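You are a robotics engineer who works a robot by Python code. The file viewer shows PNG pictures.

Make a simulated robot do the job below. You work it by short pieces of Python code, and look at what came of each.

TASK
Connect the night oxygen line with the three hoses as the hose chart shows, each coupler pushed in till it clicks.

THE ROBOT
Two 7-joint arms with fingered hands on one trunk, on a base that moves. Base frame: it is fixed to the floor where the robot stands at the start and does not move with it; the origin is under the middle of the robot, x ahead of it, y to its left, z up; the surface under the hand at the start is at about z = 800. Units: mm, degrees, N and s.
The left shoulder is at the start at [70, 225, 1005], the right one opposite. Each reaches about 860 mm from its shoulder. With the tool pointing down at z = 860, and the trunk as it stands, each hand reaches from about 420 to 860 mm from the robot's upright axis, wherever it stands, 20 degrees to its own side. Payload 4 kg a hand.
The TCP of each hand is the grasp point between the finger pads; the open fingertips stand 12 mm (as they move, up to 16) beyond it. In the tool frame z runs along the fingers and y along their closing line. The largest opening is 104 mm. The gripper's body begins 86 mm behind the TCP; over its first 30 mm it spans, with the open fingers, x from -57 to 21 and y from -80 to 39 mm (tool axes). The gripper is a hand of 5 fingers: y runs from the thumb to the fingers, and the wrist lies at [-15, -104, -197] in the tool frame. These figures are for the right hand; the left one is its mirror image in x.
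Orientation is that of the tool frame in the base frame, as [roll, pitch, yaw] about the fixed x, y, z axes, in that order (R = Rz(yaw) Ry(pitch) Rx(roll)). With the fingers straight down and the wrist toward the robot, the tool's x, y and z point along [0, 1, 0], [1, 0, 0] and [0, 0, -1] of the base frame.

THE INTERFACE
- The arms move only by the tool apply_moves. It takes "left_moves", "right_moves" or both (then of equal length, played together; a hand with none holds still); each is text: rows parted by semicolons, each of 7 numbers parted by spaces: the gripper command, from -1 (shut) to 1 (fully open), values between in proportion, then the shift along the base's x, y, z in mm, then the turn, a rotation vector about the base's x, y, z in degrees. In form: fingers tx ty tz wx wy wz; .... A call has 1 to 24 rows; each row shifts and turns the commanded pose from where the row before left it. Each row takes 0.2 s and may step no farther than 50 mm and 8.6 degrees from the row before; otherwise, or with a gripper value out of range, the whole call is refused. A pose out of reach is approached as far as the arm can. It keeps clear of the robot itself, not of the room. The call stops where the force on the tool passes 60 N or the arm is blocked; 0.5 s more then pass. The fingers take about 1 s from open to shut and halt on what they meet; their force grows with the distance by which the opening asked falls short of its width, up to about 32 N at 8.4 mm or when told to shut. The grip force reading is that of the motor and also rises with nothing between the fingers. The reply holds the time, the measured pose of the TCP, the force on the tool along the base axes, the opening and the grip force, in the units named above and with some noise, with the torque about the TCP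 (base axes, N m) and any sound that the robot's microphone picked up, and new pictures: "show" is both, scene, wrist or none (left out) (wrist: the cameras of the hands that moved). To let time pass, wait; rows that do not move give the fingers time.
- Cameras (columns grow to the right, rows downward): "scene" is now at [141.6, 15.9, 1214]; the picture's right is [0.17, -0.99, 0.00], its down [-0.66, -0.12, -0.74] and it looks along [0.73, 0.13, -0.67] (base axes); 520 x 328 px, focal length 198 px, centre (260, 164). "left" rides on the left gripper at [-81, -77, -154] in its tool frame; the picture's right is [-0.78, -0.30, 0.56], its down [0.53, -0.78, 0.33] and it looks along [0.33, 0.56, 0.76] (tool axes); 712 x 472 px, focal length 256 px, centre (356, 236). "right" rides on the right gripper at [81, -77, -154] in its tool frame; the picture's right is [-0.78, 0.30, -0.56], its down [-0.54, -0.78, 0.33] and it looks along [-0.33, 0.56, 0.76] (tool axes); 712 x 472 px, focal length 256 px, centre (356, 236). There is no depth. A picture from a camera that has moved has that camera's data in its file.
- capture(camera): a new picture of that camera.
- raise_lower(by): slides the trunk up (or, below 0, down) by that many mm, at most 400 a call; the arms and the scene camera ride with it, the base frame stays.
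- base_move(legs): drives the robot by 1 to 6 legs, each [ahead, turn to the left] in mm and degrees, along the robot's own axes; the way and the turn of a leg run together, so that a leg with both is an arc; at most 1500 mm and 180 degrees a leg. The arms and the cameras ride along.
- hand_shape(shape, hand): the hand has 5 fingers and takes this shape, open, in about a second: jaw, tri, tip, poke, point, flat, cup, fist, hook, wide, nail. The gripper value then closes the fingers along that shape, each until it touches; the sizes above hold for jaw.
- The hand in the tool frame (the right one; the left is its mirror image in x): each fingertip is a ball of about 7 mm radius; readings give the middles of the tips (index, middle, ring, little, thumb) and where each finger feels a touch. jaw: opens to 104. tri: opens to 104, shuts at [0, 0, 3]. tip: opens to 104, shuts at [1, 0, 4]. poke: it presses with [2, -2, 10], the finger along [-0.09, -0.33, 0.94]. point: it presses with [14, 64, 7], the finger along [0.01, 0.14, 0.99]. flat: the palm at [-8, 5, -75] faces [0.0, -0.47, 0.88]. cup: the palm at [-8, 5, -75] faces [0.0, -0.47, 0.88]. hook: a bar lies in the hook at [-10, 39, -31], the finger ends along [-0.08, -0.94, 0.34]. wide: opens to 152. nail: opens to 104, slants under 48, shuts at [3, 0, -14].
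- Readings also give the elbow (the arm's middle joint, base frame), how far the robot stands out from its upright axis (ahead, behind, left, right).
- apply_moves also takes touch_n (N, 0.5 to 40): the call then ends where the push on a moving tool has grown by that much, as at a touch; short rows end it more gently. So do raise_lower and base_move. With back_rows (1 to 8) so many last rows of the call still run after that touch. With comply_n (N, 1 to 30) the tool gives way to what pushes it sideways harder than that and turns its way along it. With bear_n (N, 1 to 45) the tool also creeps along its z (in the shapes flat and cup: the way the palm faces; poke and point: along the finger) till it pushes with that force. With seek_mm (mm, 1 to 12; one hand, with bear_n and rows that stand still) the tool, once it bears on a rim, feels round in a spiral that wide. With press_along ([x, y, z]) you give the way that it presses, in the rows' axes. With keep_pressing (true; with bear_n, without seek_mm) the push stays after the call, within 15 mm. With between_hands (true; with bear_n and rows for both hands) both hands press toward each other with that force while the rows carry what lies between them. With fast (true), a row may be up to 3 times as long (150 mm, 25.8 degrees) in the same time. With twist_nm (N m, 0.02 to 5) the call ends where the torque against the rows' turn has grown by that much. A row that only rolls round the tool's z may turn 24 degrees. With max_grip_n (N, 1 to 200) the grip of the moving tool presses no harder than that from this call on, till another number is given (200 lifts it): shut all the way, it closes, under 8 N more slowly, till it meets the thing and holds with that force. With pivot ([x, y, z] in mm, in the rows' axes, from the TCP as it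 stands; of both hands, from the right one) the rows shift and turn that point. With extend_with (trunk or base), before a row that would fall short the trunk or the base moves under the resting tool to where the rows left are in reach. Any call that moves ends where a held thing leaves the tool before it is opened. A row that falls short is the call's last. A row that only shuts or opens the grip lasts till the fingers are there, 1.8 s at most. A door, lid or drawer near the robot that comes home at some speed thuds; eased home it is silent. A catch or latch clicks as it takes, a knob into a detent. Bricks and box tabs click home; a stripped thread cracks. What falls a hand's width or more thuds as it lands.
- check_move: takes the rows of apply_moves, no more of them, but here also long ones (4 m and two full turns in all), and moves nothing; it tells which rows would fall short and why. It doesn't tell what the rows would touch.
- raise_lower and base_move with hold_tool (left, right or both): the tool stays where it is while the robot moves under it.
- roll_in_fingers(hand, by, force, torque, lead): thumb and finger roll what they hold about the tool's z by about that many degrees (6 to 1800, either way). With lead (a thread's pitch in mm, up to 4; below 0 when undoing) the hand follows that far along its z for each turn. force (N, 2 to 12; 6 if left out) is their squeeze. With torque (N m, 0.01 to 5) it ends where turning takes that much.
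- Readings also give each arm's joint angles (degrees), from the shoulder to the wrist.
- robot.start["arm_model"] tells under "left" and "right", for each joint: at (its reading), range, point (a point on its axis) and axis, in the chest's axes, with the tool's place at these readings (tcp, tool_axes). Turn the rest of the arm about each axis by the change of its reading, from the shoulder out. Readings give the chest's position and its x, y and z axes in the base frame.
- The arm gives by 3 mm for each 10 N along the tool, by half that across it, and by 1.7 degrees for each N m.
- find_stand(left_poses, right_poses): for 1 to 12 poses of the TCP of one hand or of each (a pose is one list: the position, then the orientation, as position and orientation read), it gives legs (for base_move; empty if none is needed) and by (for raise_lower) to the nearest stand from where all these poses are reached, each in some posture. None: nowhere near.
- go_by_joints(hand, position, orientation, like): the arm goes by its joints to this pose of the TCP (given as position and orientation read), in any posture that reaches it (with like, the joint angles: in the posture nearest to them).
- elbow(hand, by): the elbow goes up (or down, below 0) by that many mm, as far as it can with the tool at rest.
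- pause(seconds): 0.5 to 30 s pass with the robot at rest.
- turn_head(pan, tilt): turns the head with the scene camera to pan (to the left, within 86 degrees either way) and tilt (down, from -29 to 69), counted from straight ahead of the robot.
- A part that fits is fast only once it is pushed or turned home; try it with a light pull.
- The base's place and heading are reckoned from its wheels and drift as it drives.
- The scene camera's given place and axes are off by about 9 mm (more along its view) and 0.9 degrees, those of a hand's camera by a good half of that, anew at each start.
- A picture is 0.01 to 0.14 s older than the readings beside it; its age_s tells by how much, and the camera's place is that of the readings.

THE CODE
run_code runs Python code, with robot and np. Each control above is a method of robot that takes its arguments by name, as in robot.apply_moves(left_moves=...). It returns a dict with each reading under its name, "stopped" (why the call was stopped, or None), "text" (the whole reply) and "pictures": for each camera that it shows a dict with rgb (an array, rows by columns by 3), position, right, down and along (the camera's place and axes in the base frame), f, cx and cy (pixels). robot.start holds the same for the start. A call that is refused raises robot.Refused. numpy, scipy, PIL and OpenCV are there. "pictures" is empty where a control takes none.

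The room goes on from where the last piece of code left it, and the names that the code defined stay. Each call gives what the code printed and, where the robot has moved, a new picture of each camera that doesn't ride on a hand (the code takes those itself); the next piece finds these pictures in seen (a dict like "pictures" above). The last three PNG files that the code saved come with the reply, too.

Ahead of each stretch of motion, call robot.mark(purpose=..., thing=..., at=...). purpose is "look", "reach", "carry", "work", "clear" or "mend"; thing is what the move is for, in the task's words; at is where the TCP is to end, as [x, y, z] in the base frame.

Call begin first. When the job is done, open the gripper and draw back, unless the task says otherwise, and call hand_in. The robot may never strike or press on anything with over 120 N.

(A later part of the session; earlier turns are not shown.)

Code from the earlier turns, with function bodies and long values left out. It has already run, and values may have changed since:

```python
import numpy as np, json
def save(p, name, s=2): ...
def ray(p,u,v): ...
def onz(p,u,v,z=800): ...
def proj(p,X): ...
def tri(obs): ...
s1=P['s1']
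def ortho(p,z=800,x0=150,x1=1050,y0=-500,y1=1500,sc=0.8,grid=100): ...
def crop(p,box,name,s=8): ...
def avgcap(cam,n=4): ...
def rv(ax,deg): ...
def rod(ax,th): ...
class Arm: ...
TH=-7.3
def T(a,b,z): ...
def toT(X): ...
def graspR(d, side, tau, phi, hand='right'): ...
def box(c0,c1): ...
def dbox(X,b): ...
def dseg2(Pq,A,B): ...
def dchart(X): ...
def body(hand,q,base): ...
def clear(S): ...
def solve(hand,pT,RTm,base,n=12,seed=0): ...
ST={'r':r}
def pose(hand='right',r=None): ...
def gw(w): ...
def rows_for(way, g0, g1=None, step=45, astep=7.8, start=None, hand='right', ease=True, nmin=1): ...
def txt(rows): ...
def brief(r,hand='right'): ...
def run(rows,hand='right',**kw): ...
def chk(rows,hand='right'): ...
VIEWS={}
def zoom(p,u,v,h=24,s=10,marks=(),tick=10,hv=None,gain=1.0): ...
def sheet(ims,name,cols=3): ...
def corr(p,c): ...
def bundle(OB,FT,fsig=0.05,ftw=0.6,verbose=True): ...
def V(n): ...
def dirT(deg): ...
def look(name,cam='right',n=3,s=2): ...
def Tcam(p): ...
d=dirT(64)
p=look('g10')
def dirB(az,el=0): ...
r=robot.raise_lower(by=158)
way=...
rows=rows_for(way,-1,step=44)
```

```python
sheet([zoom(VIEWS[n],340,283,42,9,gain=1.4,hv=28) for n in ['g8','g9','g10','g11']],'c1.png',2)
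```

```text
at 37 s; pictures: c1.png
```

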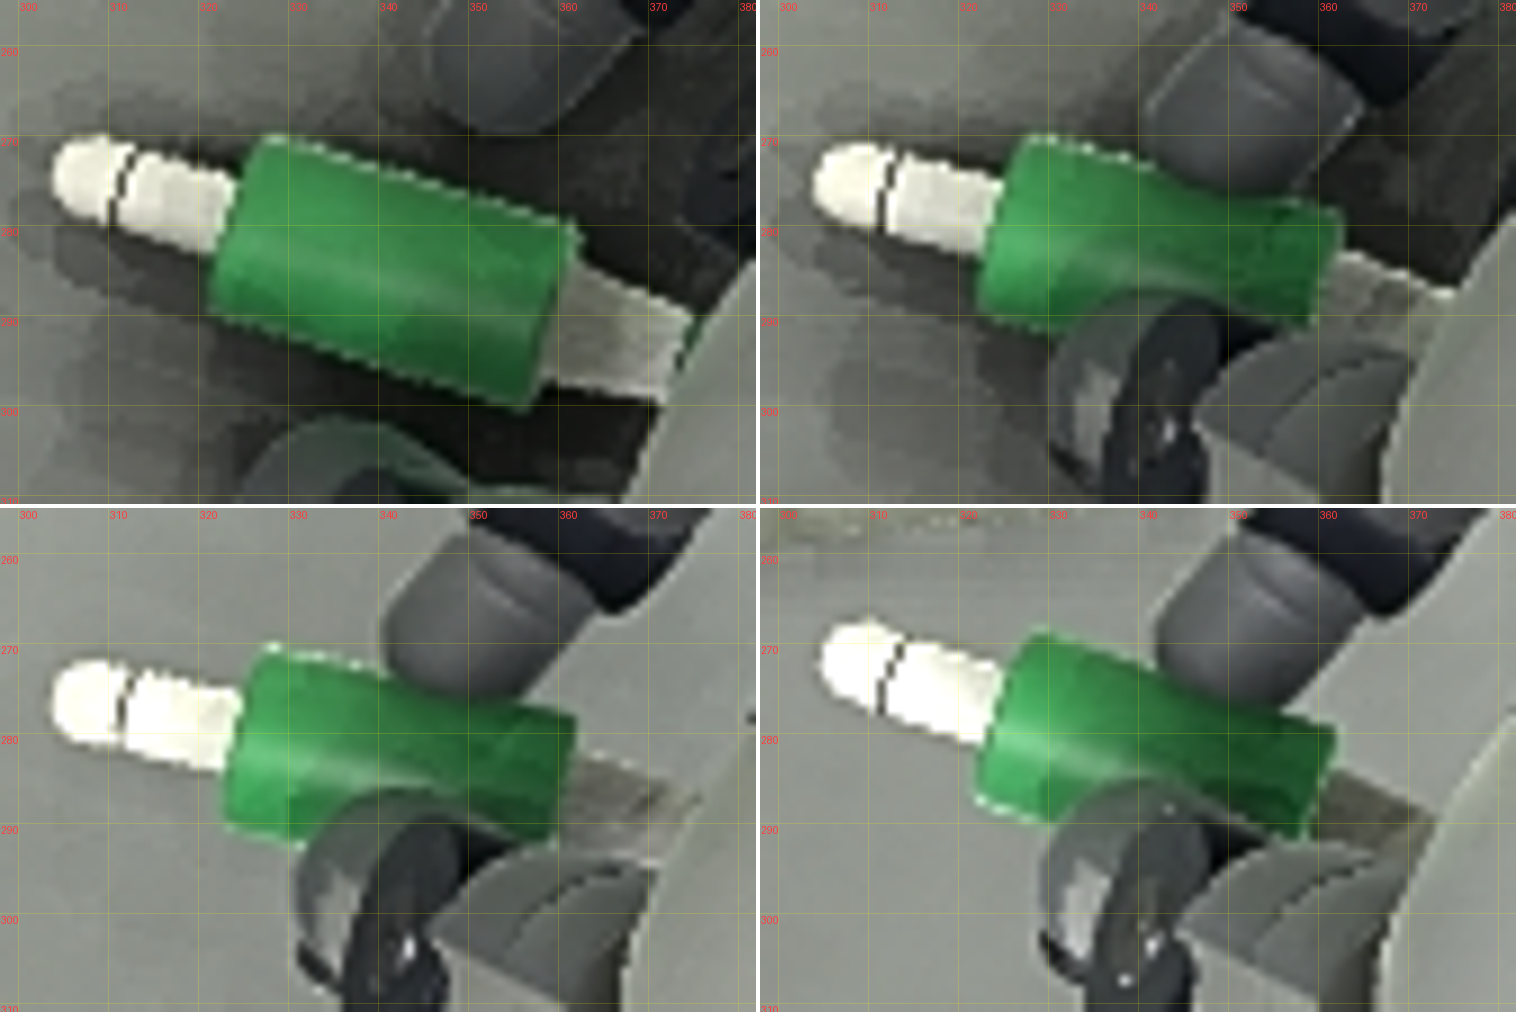

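```python
r=run(rows); print(r['right_fingertips'], r.get('right_touch'))
look('g12'); look('l12','left')
zoom(VIEWS['g12'],340,283,42,9,gain=1.4,hv=28).save('c1.png')
```

```text
t 42.4 stop None | T [ 594.9 -244.1 1928.7] ori [0.4, -67.0, -170.5] F [-0.1, -0.6, 0.0] w 9.5 gf 14.9 q [102.4, 12.1, -10.5, 86.1, -17.1, -81.8, 109.4] elb [ 415.9 -239.6 1531.3]
   >> right joints allow a turn about the tool's z of: [140.0, -360.0]
[[0.8, 10.7, 2.9], [-7.8, -2.7, -58.9], [-25.5, -4.2, -66.3], [-37.0, -4.8, -70.9], [0.0, -9.3, 2.7]] [[0.5, 7.0, 4.7], None, None, None, [-1.0, -4.9, 5.3]]
at 47 s; pictures: scene, g12.png, l12.png, c1.png
```

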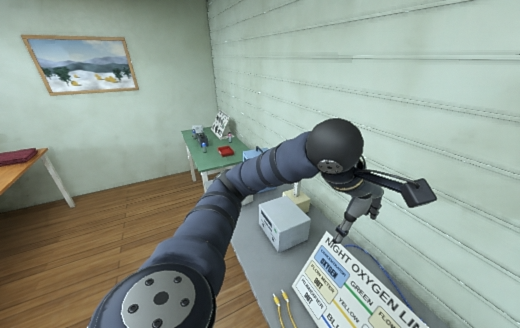

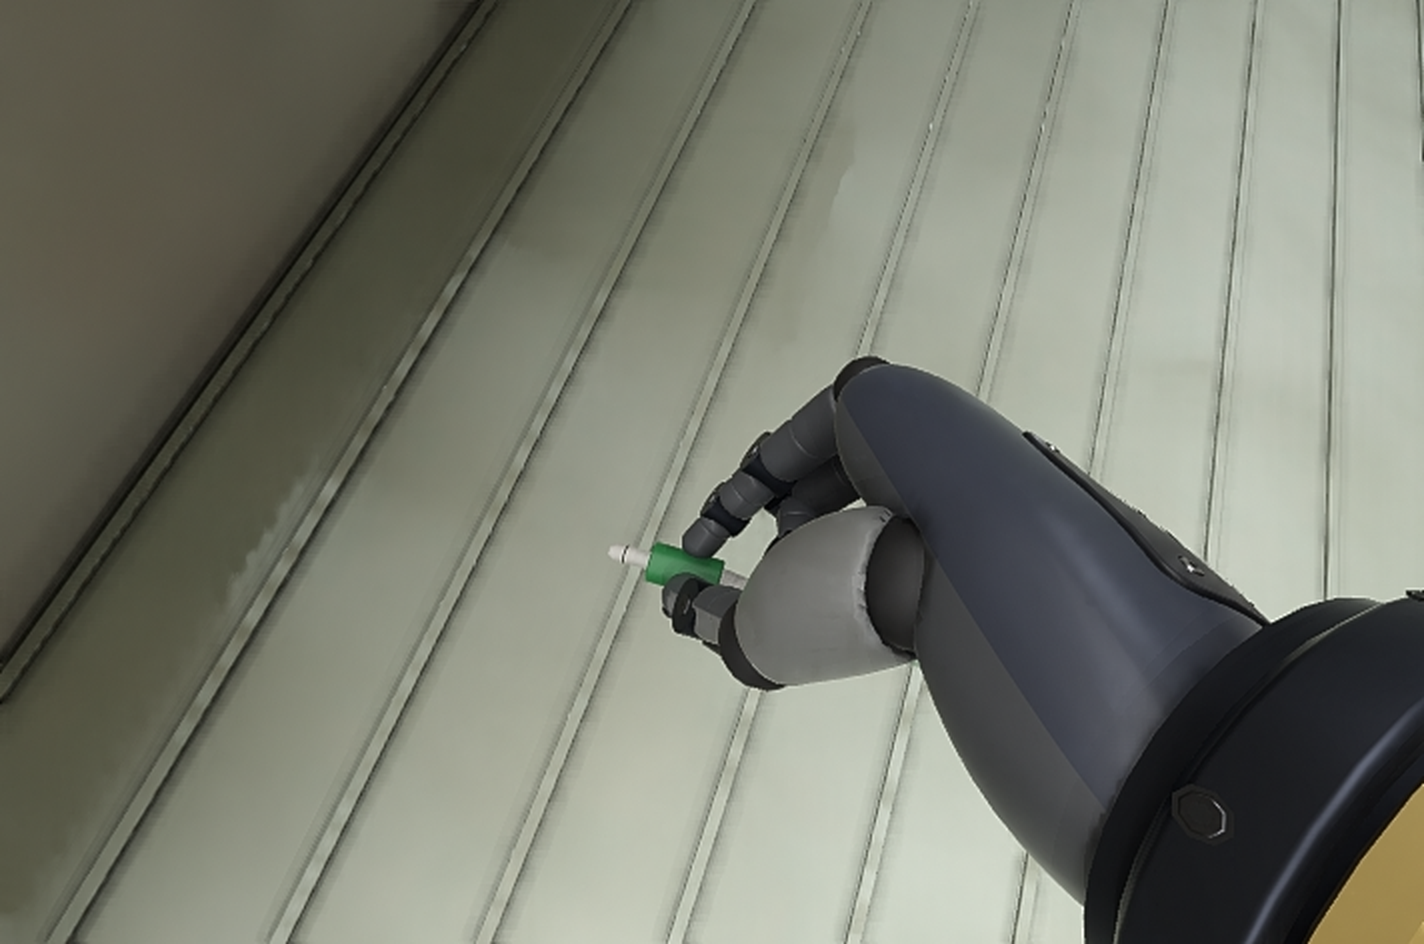

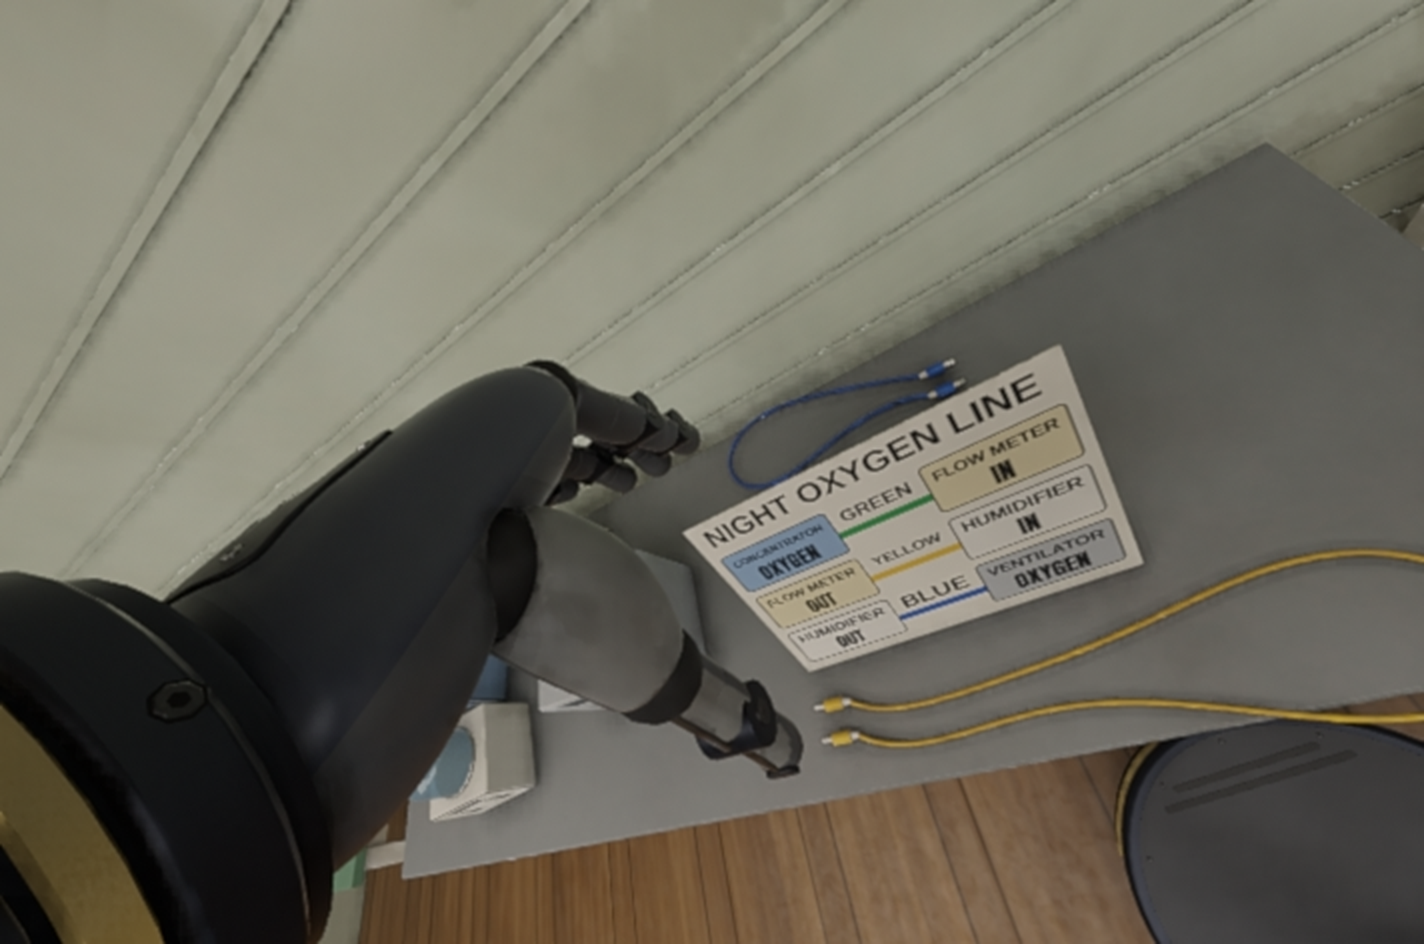

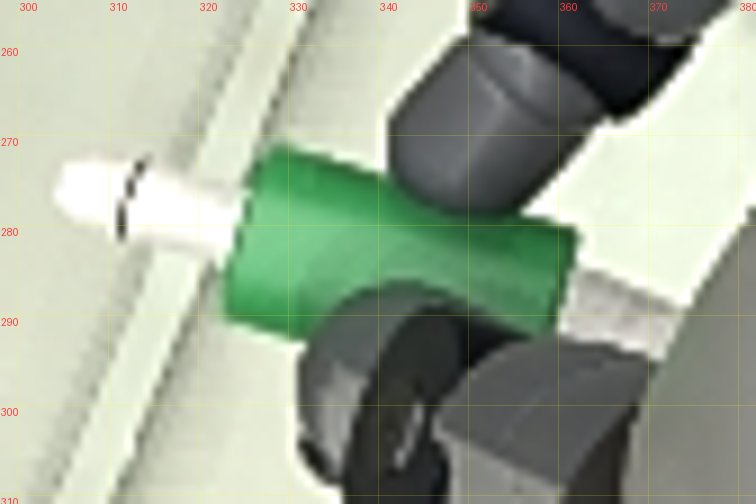

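```python
r=run([np.r_[-1,0,0,0,0,0,0]],max_grip_n=8); print(r['right_fingertips'], r.get('right_touch'))
look('g13',n=1)
sheet([zoom(VIEWS[n],340,283,42,9,gain=1.2,hv=28) for n in ['g10','g11','g12','g13']],'c1.png',2)
```

```text
t 50.6 stop None | T [ 593.8 -242.5 1930.4] ori [0.4, -67.0, -170.5] F [0.6, -0.1, -0.8] w 11.0 gf 4.8 q [102.4, 12.1, -10.5, 86.0, -17.1, -81.8, 109.4] elb [ 416.9 -242.1 1534.3]
   >> right joints allow a turn about the tool's z of: [140.0, -360.0]
[[0.7, 12.3, 2.7], [-7.8, -2.7, -58.9], [-25.5, -4.2, -66.3], [-37.0, -4.8, -70.9], [0.7, -9.7, 3.5]] [[-0.3, 7.8, 5.1], None, None, None, [-1.0, -5.7, 4.7]]
at 52 s; pictures: scene, g13.png, c1.png
```

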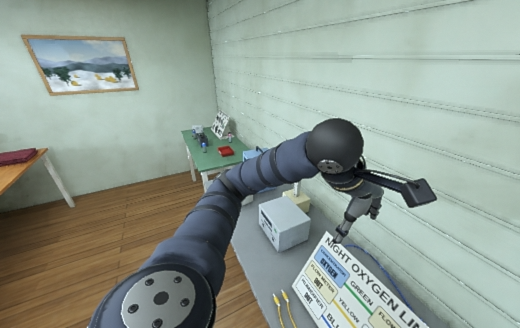

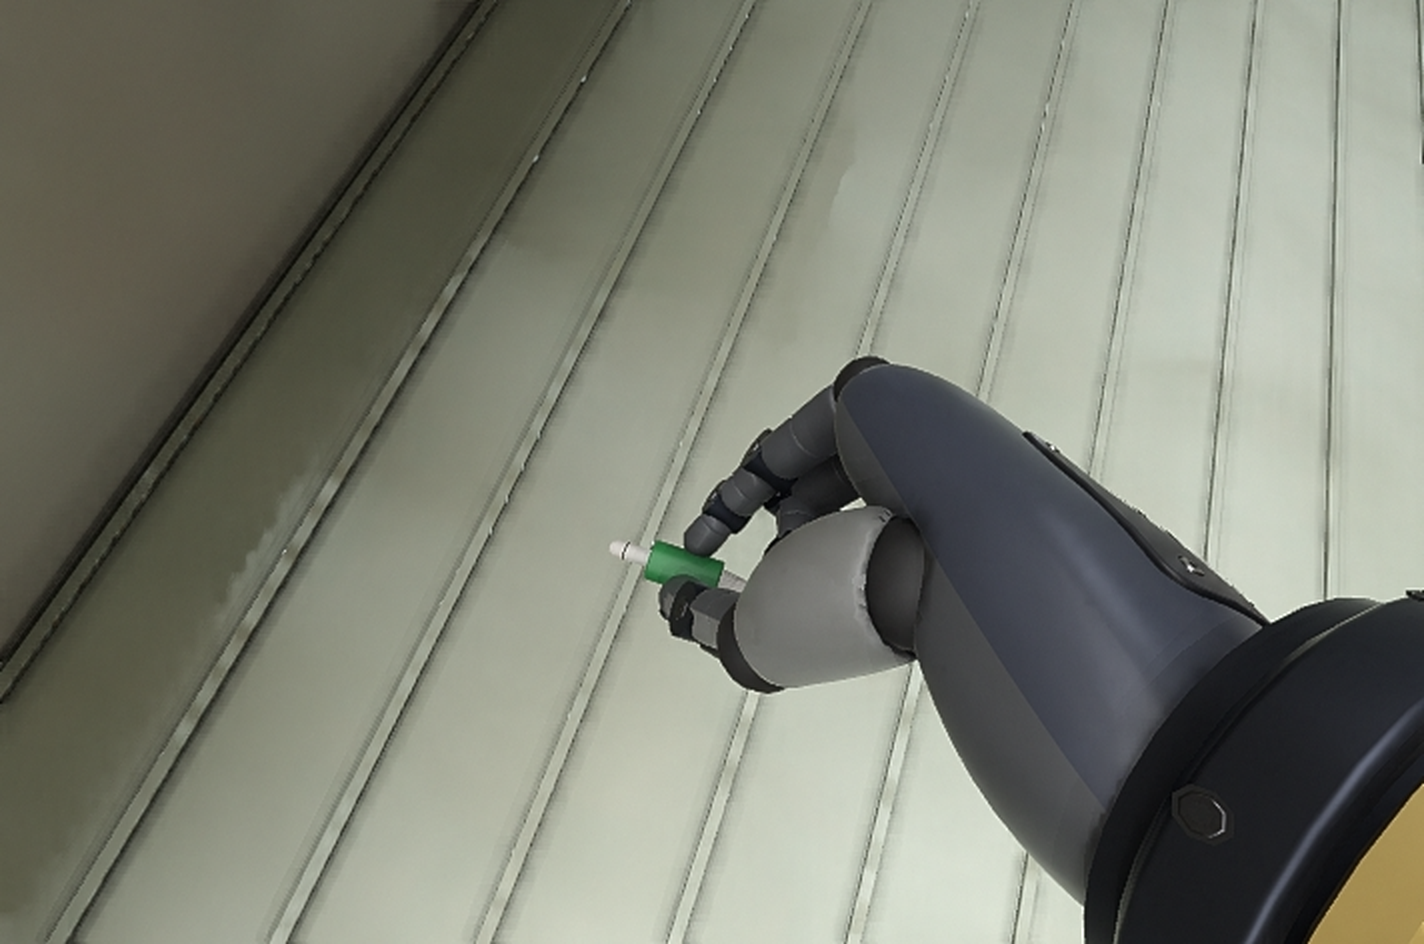

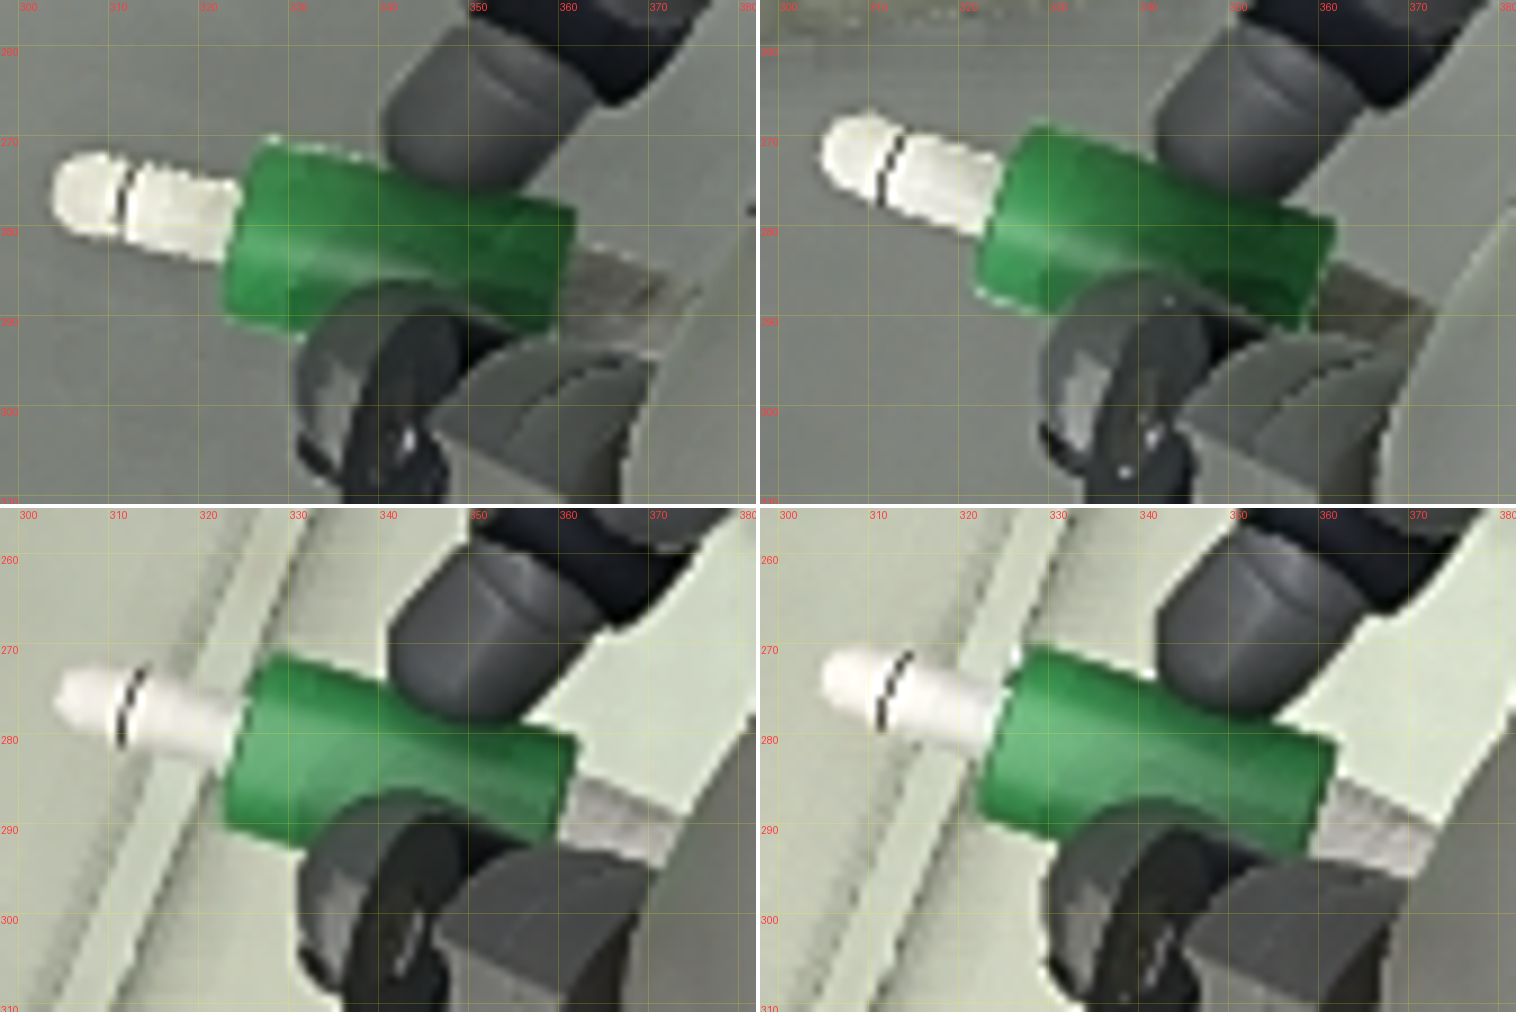

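```python
robot.mark(purpose="carry", thing="green hose", at=list(T(320,1240,1930)))
r=robot.base_move(legs=[[0,82.7],[680,0]]); ST['r']=r; brief(r); print(r['robot x, y, heading'], r['right_fingertips'], r.get('right_touch'))
r=robot.turn_head(pan=-58,tilt=50); ST['r']=r; brief(r); print(r['right_fingertips'], r.get('right_touch'))
p=r['pictures']['scene']; p['cam']='scene'; VIEWS['s3']=p; save(p,'s3.png',3)
```

```text
t 58.9 stop None | T [ 342.2 1250.2 1929. ] ori [0.5, -67.1, -89.1] F [0.6, 0.8, 0.3] w 10.1 gf 3.9 q [102.4, 12.0, -10.4, 86.0, -17.1, -81.7, 109.3] elb [ 308.8 1070.9 1531.8]
[100.4, 693.0, 81.2] [[1.2, 12.3, 3.7], [-8.4, -2.8, -56.0], [-25.3, -5.8, -61.8], [-36.6, -7.3, -67.8], [-0.3, -11.0, 2.9]] [[-1.1, 8.0, 5.2], None, None, None, [-0.7, -4.7, 6.1]]
t 61.8 stop None | T [ 341.3 1246.  1929.2] ori [0.5, -67.0, -88.9] F [-0.1, 0.2, -0.5] w 8.9 gf 3.3 q [102.4, 12.0, -10.4, 86.0, -17.1, -81.7, 109.3] elb [ 308.8 1070.9 1531.8]
[[1.2, 12.3, 3.7], [-8.9, -3.3, -55.3], [-25.3, -5.8, -61.8], [-38.1, -7.2, -67.3], [0.5, -10.2, 3.0]] [[-0.6, 8.8, 5.8], None, None, None, [-0.7, -4.8, 6.0]]
at 62 s; pictures: scene, s3.png
```

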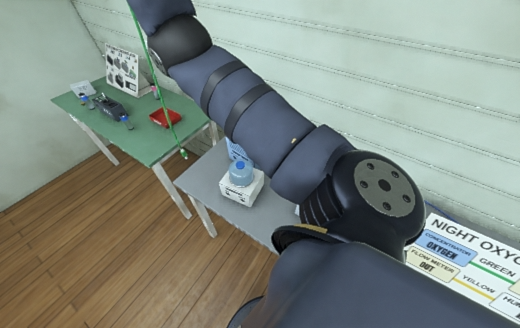

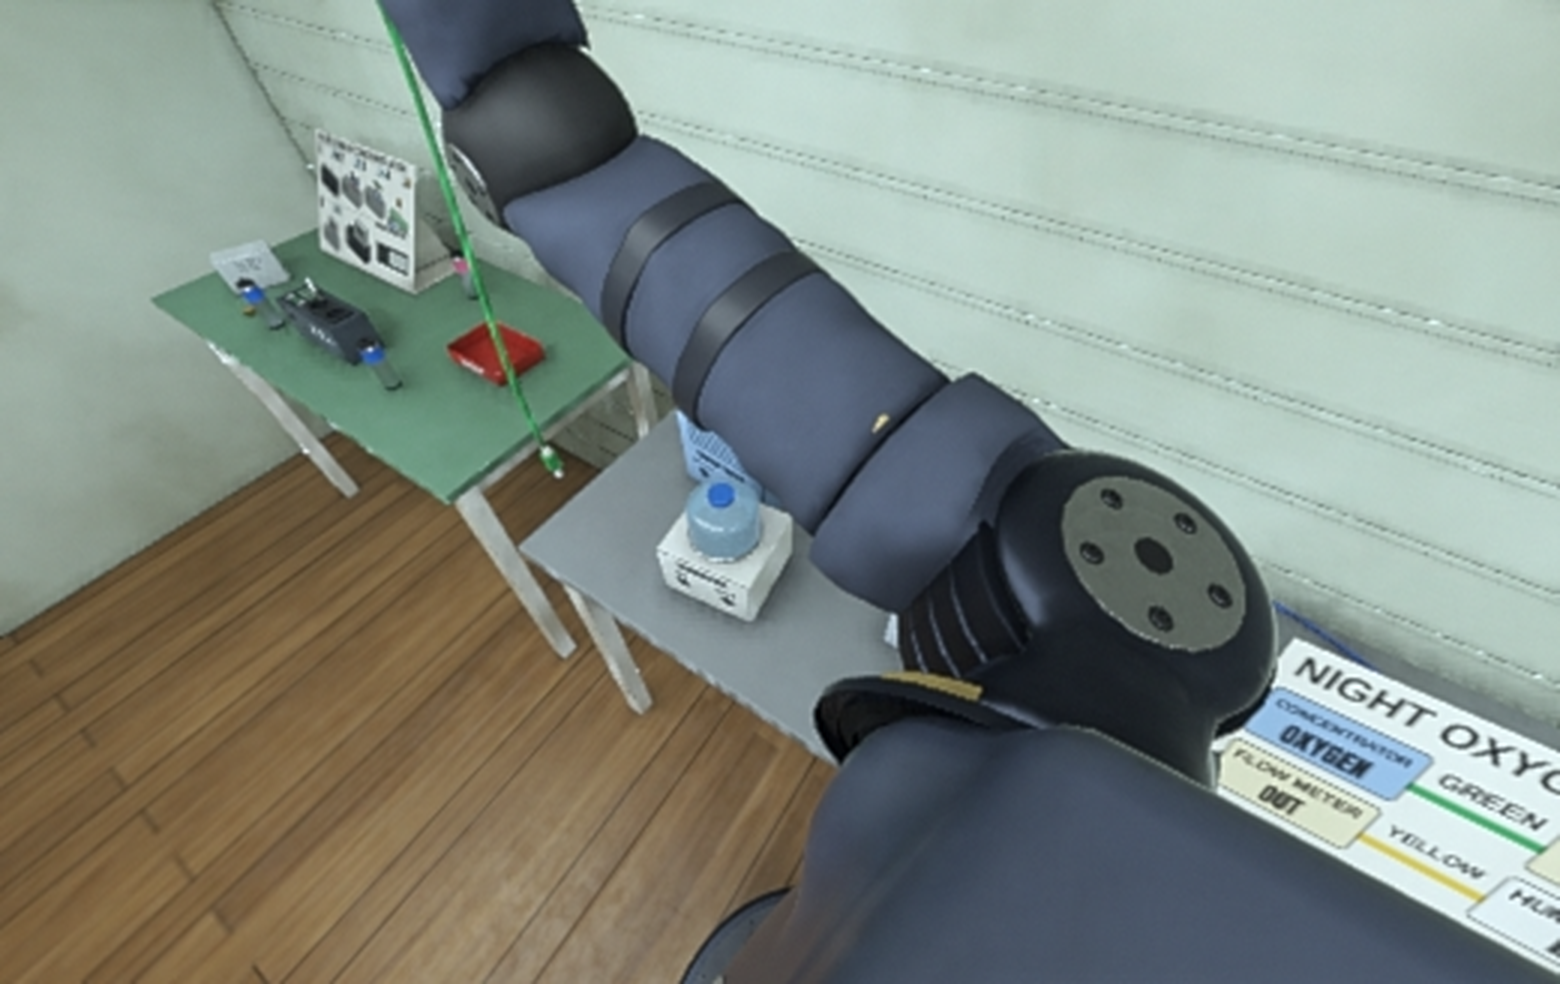

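```python
s3=Tcam(VIEWS['s3'])
for n,(u,v,z) in dict(corner=(521,548,800),edge=(830,762,800),leftedge=(672,412,800),humFR=(751,622,800),humFL=(668,584,800),humBR=(791,560,800),concFL=(687,474,800),ventFL=(888,640,800),leg=(643,712,0)).items():
    print(n,onz(s3,u/3,v/3,z))
s1T=Tcam(s1)
print('humFR top',tri([(s3,748/3,588/3),(s1T,(195+33)/1,70+60.2)]))
print('humFL top',tri([(s3,656/3,548/3),(s1T,(195+20.8)/1,70+53.2)]))
print('cap',tri([(s3,720/3,493/3),(s1T,(195+36.7)/1,70+37.5)]))
o,d=ray(s3,558/3,475/3); t=(1246-o[1])/d[1]; print('G2 tip approx',o+d*t, o+d*(341-o[0])/d[0])
zoom(VIEWS['s3'],240,172,40,12).save('c1.png')
```

```text
corner [ 357.6 1466.4  800. ]
edge [322.9 850.1 800. ]
leftedge [ 764.5 1455.4  800. ]
humFR [ 442.5 1052.6  800. ]
humFL [ 430.4 1206.2  800. ]
humBR [ 574.3 1057.2  800. ]
concFL [ 640.9 1324.4  800. ]
ventFL [524.6 856.5 800. ]
leg [ 397.8 1412.5    0. ]
humFR top (array([ 421.9, 1049.3,  913.9]), [array([-2. ,  2.6]), array([ 2.3, -1.2])])
humFL top (array([ 405.3, 1201.4,  914.6]), [array([-2.4,  3. ]), array([ 2.6, -1.2])])
cap (array([ 479.9, 1128.9, 1010.5]), [array([-2.3,  2.8]), array([ 2.4, -1.4])])
G2 tip approx [ 349.4 1246.  1123.1] [ 341.  1231.3 1139.7]
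at 62 s; pictures: c1.png
```

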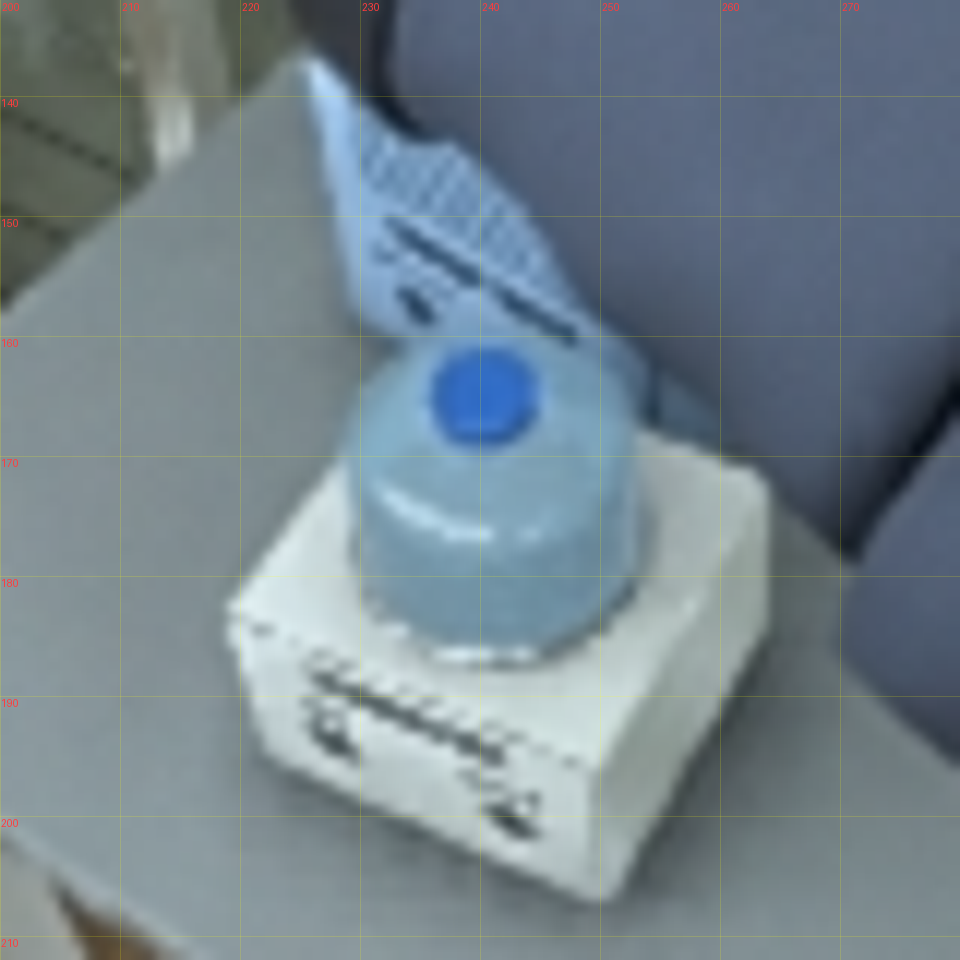

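```python
def dT(az,el=0): return dirB(az+TH,el)
robot.mark(purpose="carry", thing="green hose", at=list(T(530,1345,1600)))
rows=rows_for([(T(530,1345,1760),graspR(dT(90,72),1,35,0))],-1,step=32)
chk(rows)
r=run(rows); print(r['right_fingertips'], r.get('right_touch'))
p=robot.capture(camera='scene')['pictures']['scene']; p['cam']='scene'; VIEWS['s4']=p; save(p,'s4.png',3)
```

```text
10 rows: every row is in reach
right fingertips at the last pose, as now bent (base frame): [[709.0, 1269.0, 1763.0], [686.0, 1218.0, 1736.0], [685.0, 1216.0, 1719.0], [683.0, 1215.0, 1706.0], [687.0, 1271.0, 1762.0]]
t 64.6 stop None | T [ 529.4 1345.7 1760.2] ori [-0.2, -73.1, -97.4] F [-0.1, -0.6, 0.3] w 8.8 gf 3.7 q [77.7, 27.3, -0.1, 83.1, -13.4, -60.3, 110.2] elb [ 395.1 1046.  1401.1]
   >> right joints allow a turn about the tool's z of: [160.0, -350.0]
[[1.2, 12.3, 3.7], [-8.9, -3.3, -55.3], [-25.3, -5.8, -61.8], [-38.1, -7.2, -67.3], [0.5, -10.2, 3.0]] [[-0.7, 6.4, 5.9], None, None, None, [-1.1, -4.9, 6.2]]
at 66 s; pictures: scene, s4.png
```

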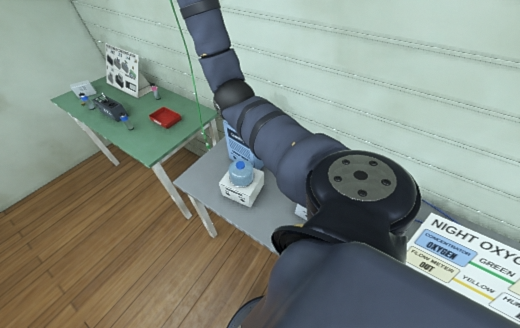

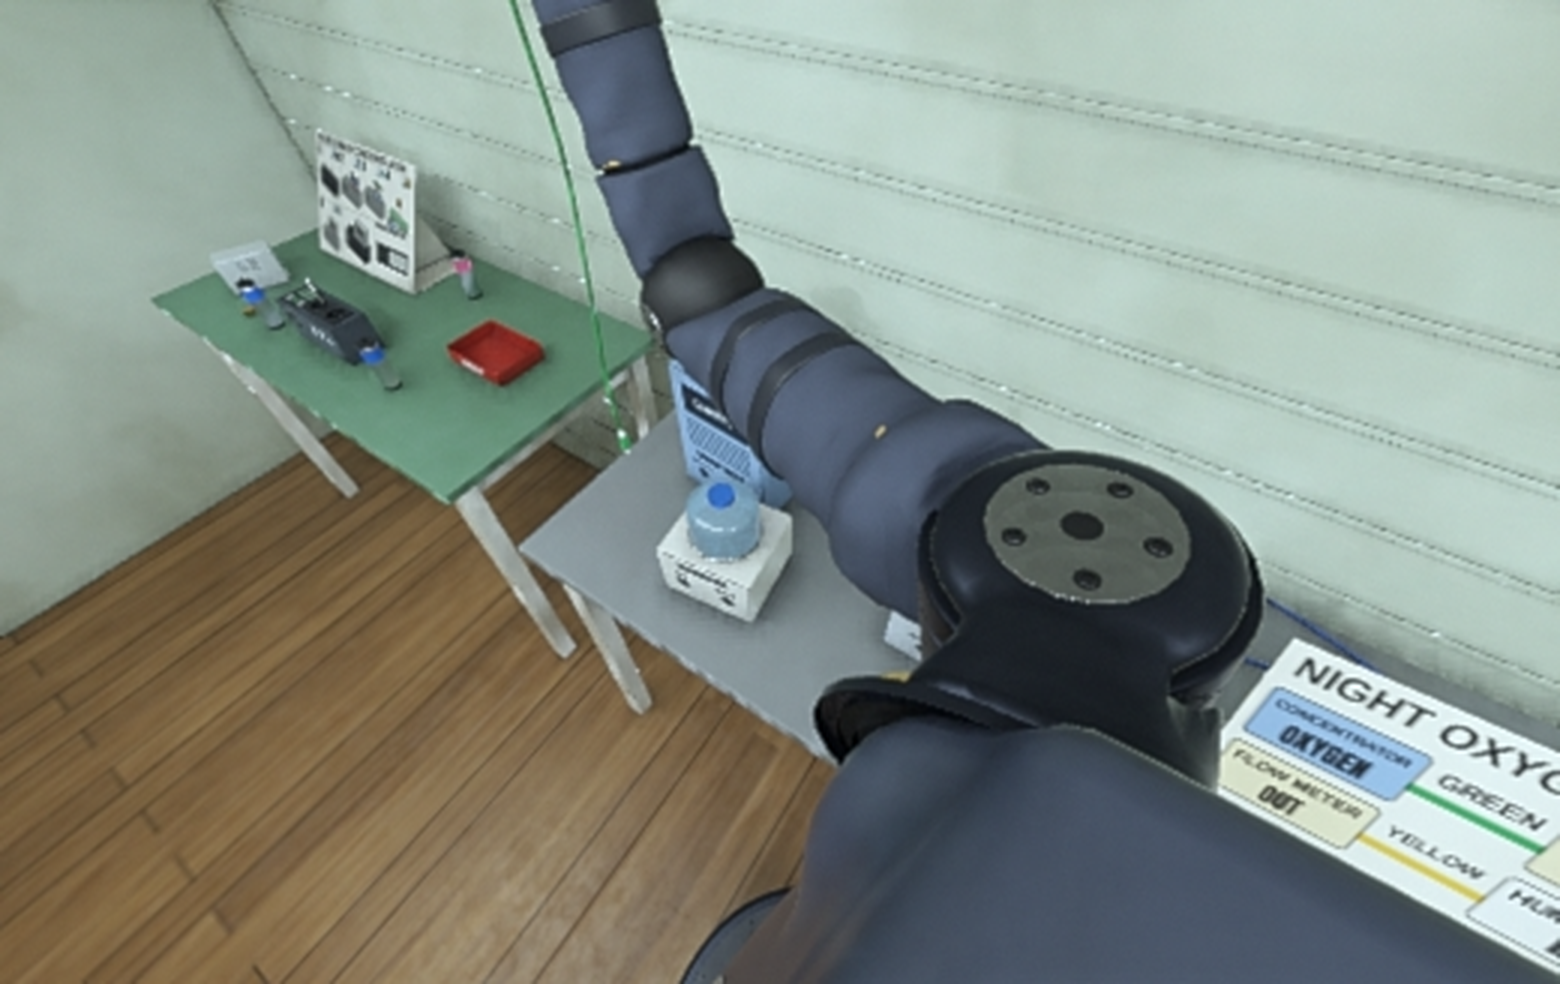

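```python
r=robot.raise_lower(by=-155); ST['r']=r; brief(r); print(r['right_fingertips'], r.get('right_touch'))
way=[(T(455,1320,1480),graspR(dT(80,52),1,35,0)),(T(420,1270,1290),graspR(dT(62,26),1,35,0))]
rows=rows_for(way,-1,step=42)
chk(rows)
robot.mark(purpose="carry", thing="green hose coupler", at=list(way[-1][0]))
r=run(rows,max_grip_n=12); print(r['right_fingertips'], r.get('right_touch'))
look('g14',n=1)
p=robot.capture(camera='scene')['pictures']['scene']; p['cam']='scene'; VIEWS['s5']=p; save(p,'s5.png',3)
```

```text
t 68.3 stop the held thing left the tool; the commanded pose is now the measured one | T [ 529.5 1344.  1695.1] ori [-0.2, -73.1, -97.4] F [-0.5, 0.0, -0.6] w 7.6 gf 4.3 q [76.6, 27.5, -0.1, 84.0, -13.4, -60.3, 110.8] elb [ 396.2 1044.7 1335.4]
   >> heard: thud, thud | stopped: the held thing left the tool; the commanded pose is now the measured one
[[3.2, 7.9, 3.0], [-8.7, -2.9, -55.2], [-24.5, -4.2, -63.0], [-36.1, -6.1, -67.2], [1.1, -4.3, 0.7]] None
12 rows: every row is in reach
right fingertips at the last pose, as now bent (base frame): [[587.0, 1204.0, 1288.0], [546.0, 1166.0, 1307.0], [536.0, 1156.0, 1297.0], [529.0, 1148.0, 1290.0], [575.0, 1211.0, 1288.0]]
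t 72.0 stop None | T [ 420.2 1268.2 1289.1] ori [179.2, -61.1, 55.2] F [-0.1, 0.1, -0.4] w 0.0 gf 12.1 q [36.6, 11.4, -9.8, 109.7, -50.3, -107.3, 111.1] elb [ 305.9  969.5 1135.3]
   >> right joints allow a turn about the tool's z of: [120.0, -150.0]
[[2.1, 6.0, 4.2], [-8.2, -1.7, -58.7], [-25.9, -3.8, -64.9], [-37.0, -5.9, -69.4], [-1.6, -2.6, 3.4]] None
at 72 s; pictures: scene, g14.png, s5.png
```

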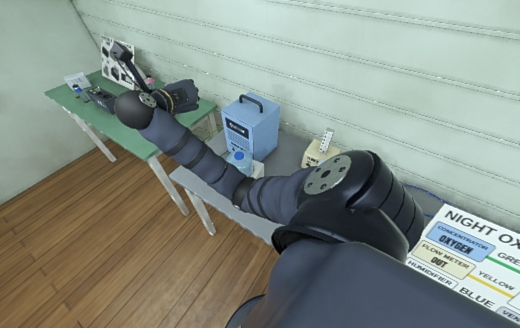

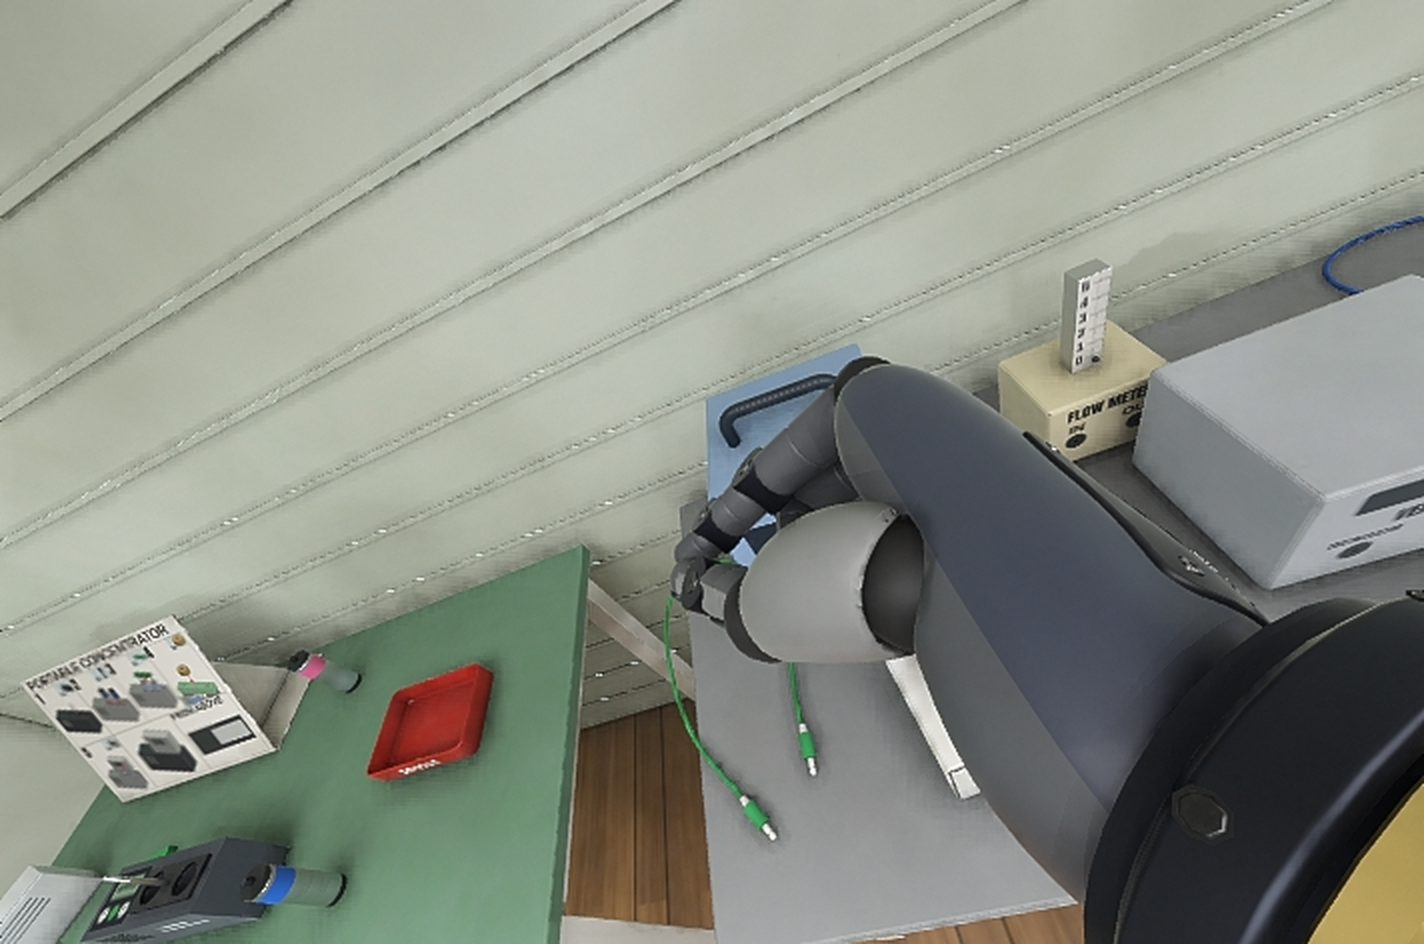

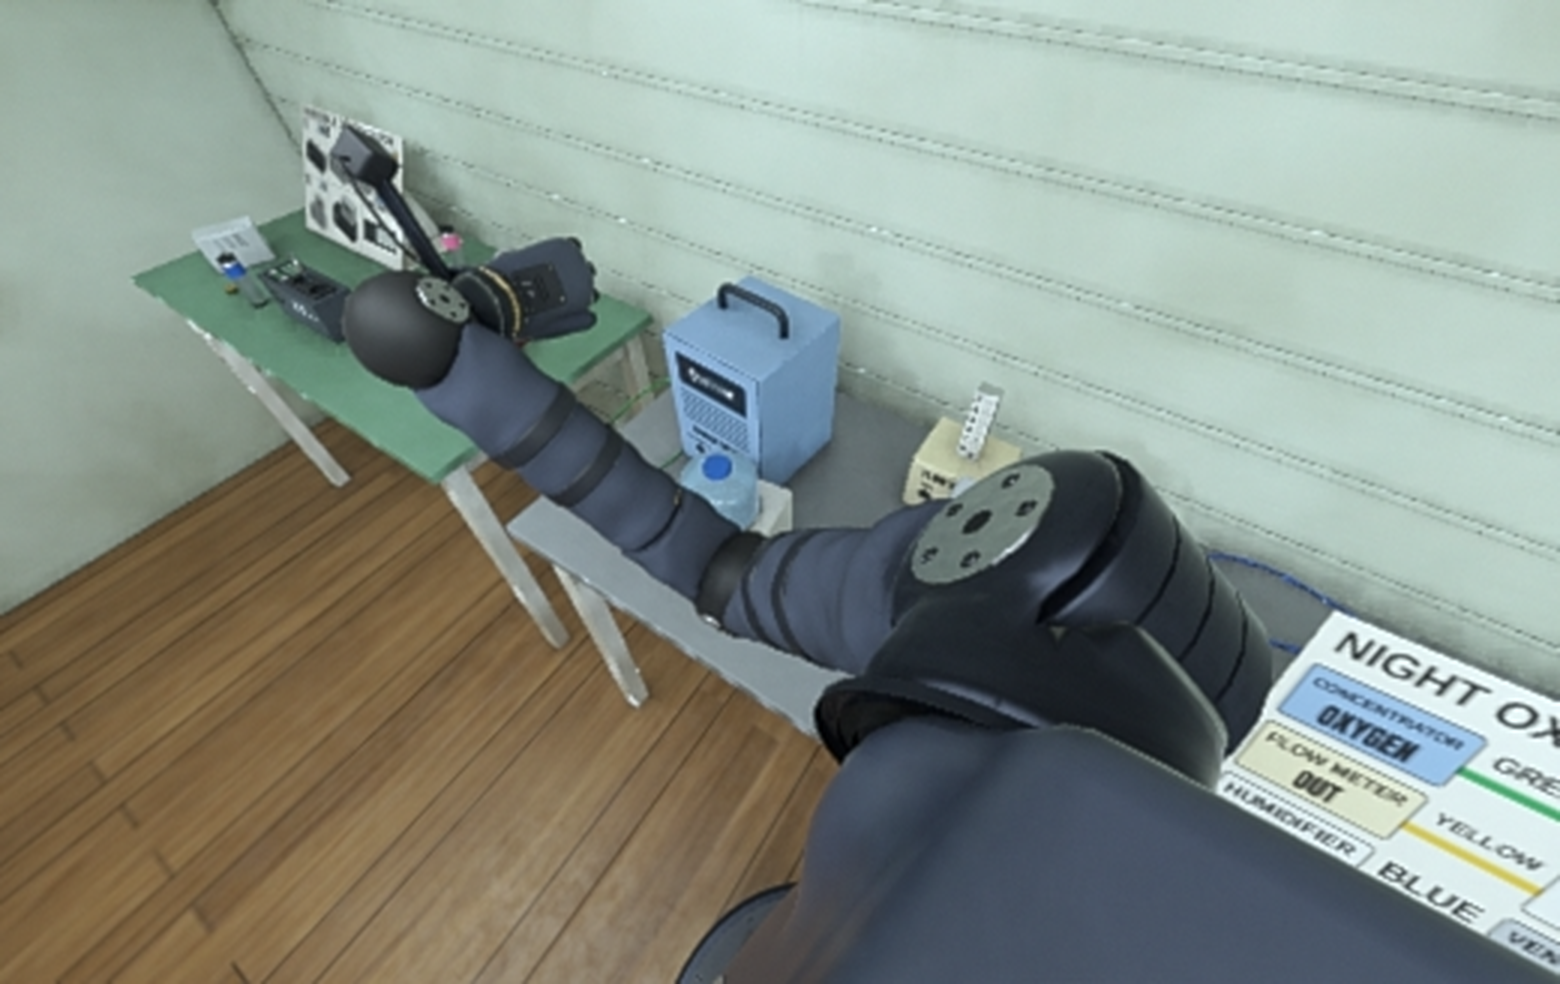

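```python
look('g14',n=3)
ortho(Tcam(V('g14')),803,250,1000,500,1600,1.3,50).save('c1.png')
sheet([zoom(VIEWS['g14'],545,195,55,6),zoom(VIEWS['g14'],660,255,55,6),zoom(VIEWS['g14'],385,375,55,6),zoom(VIEWS['g14'],365,270,55,6)],'c2.png',2)
```

```text
at 72 s; pictures: g14.png, c1.png, c2.png
```

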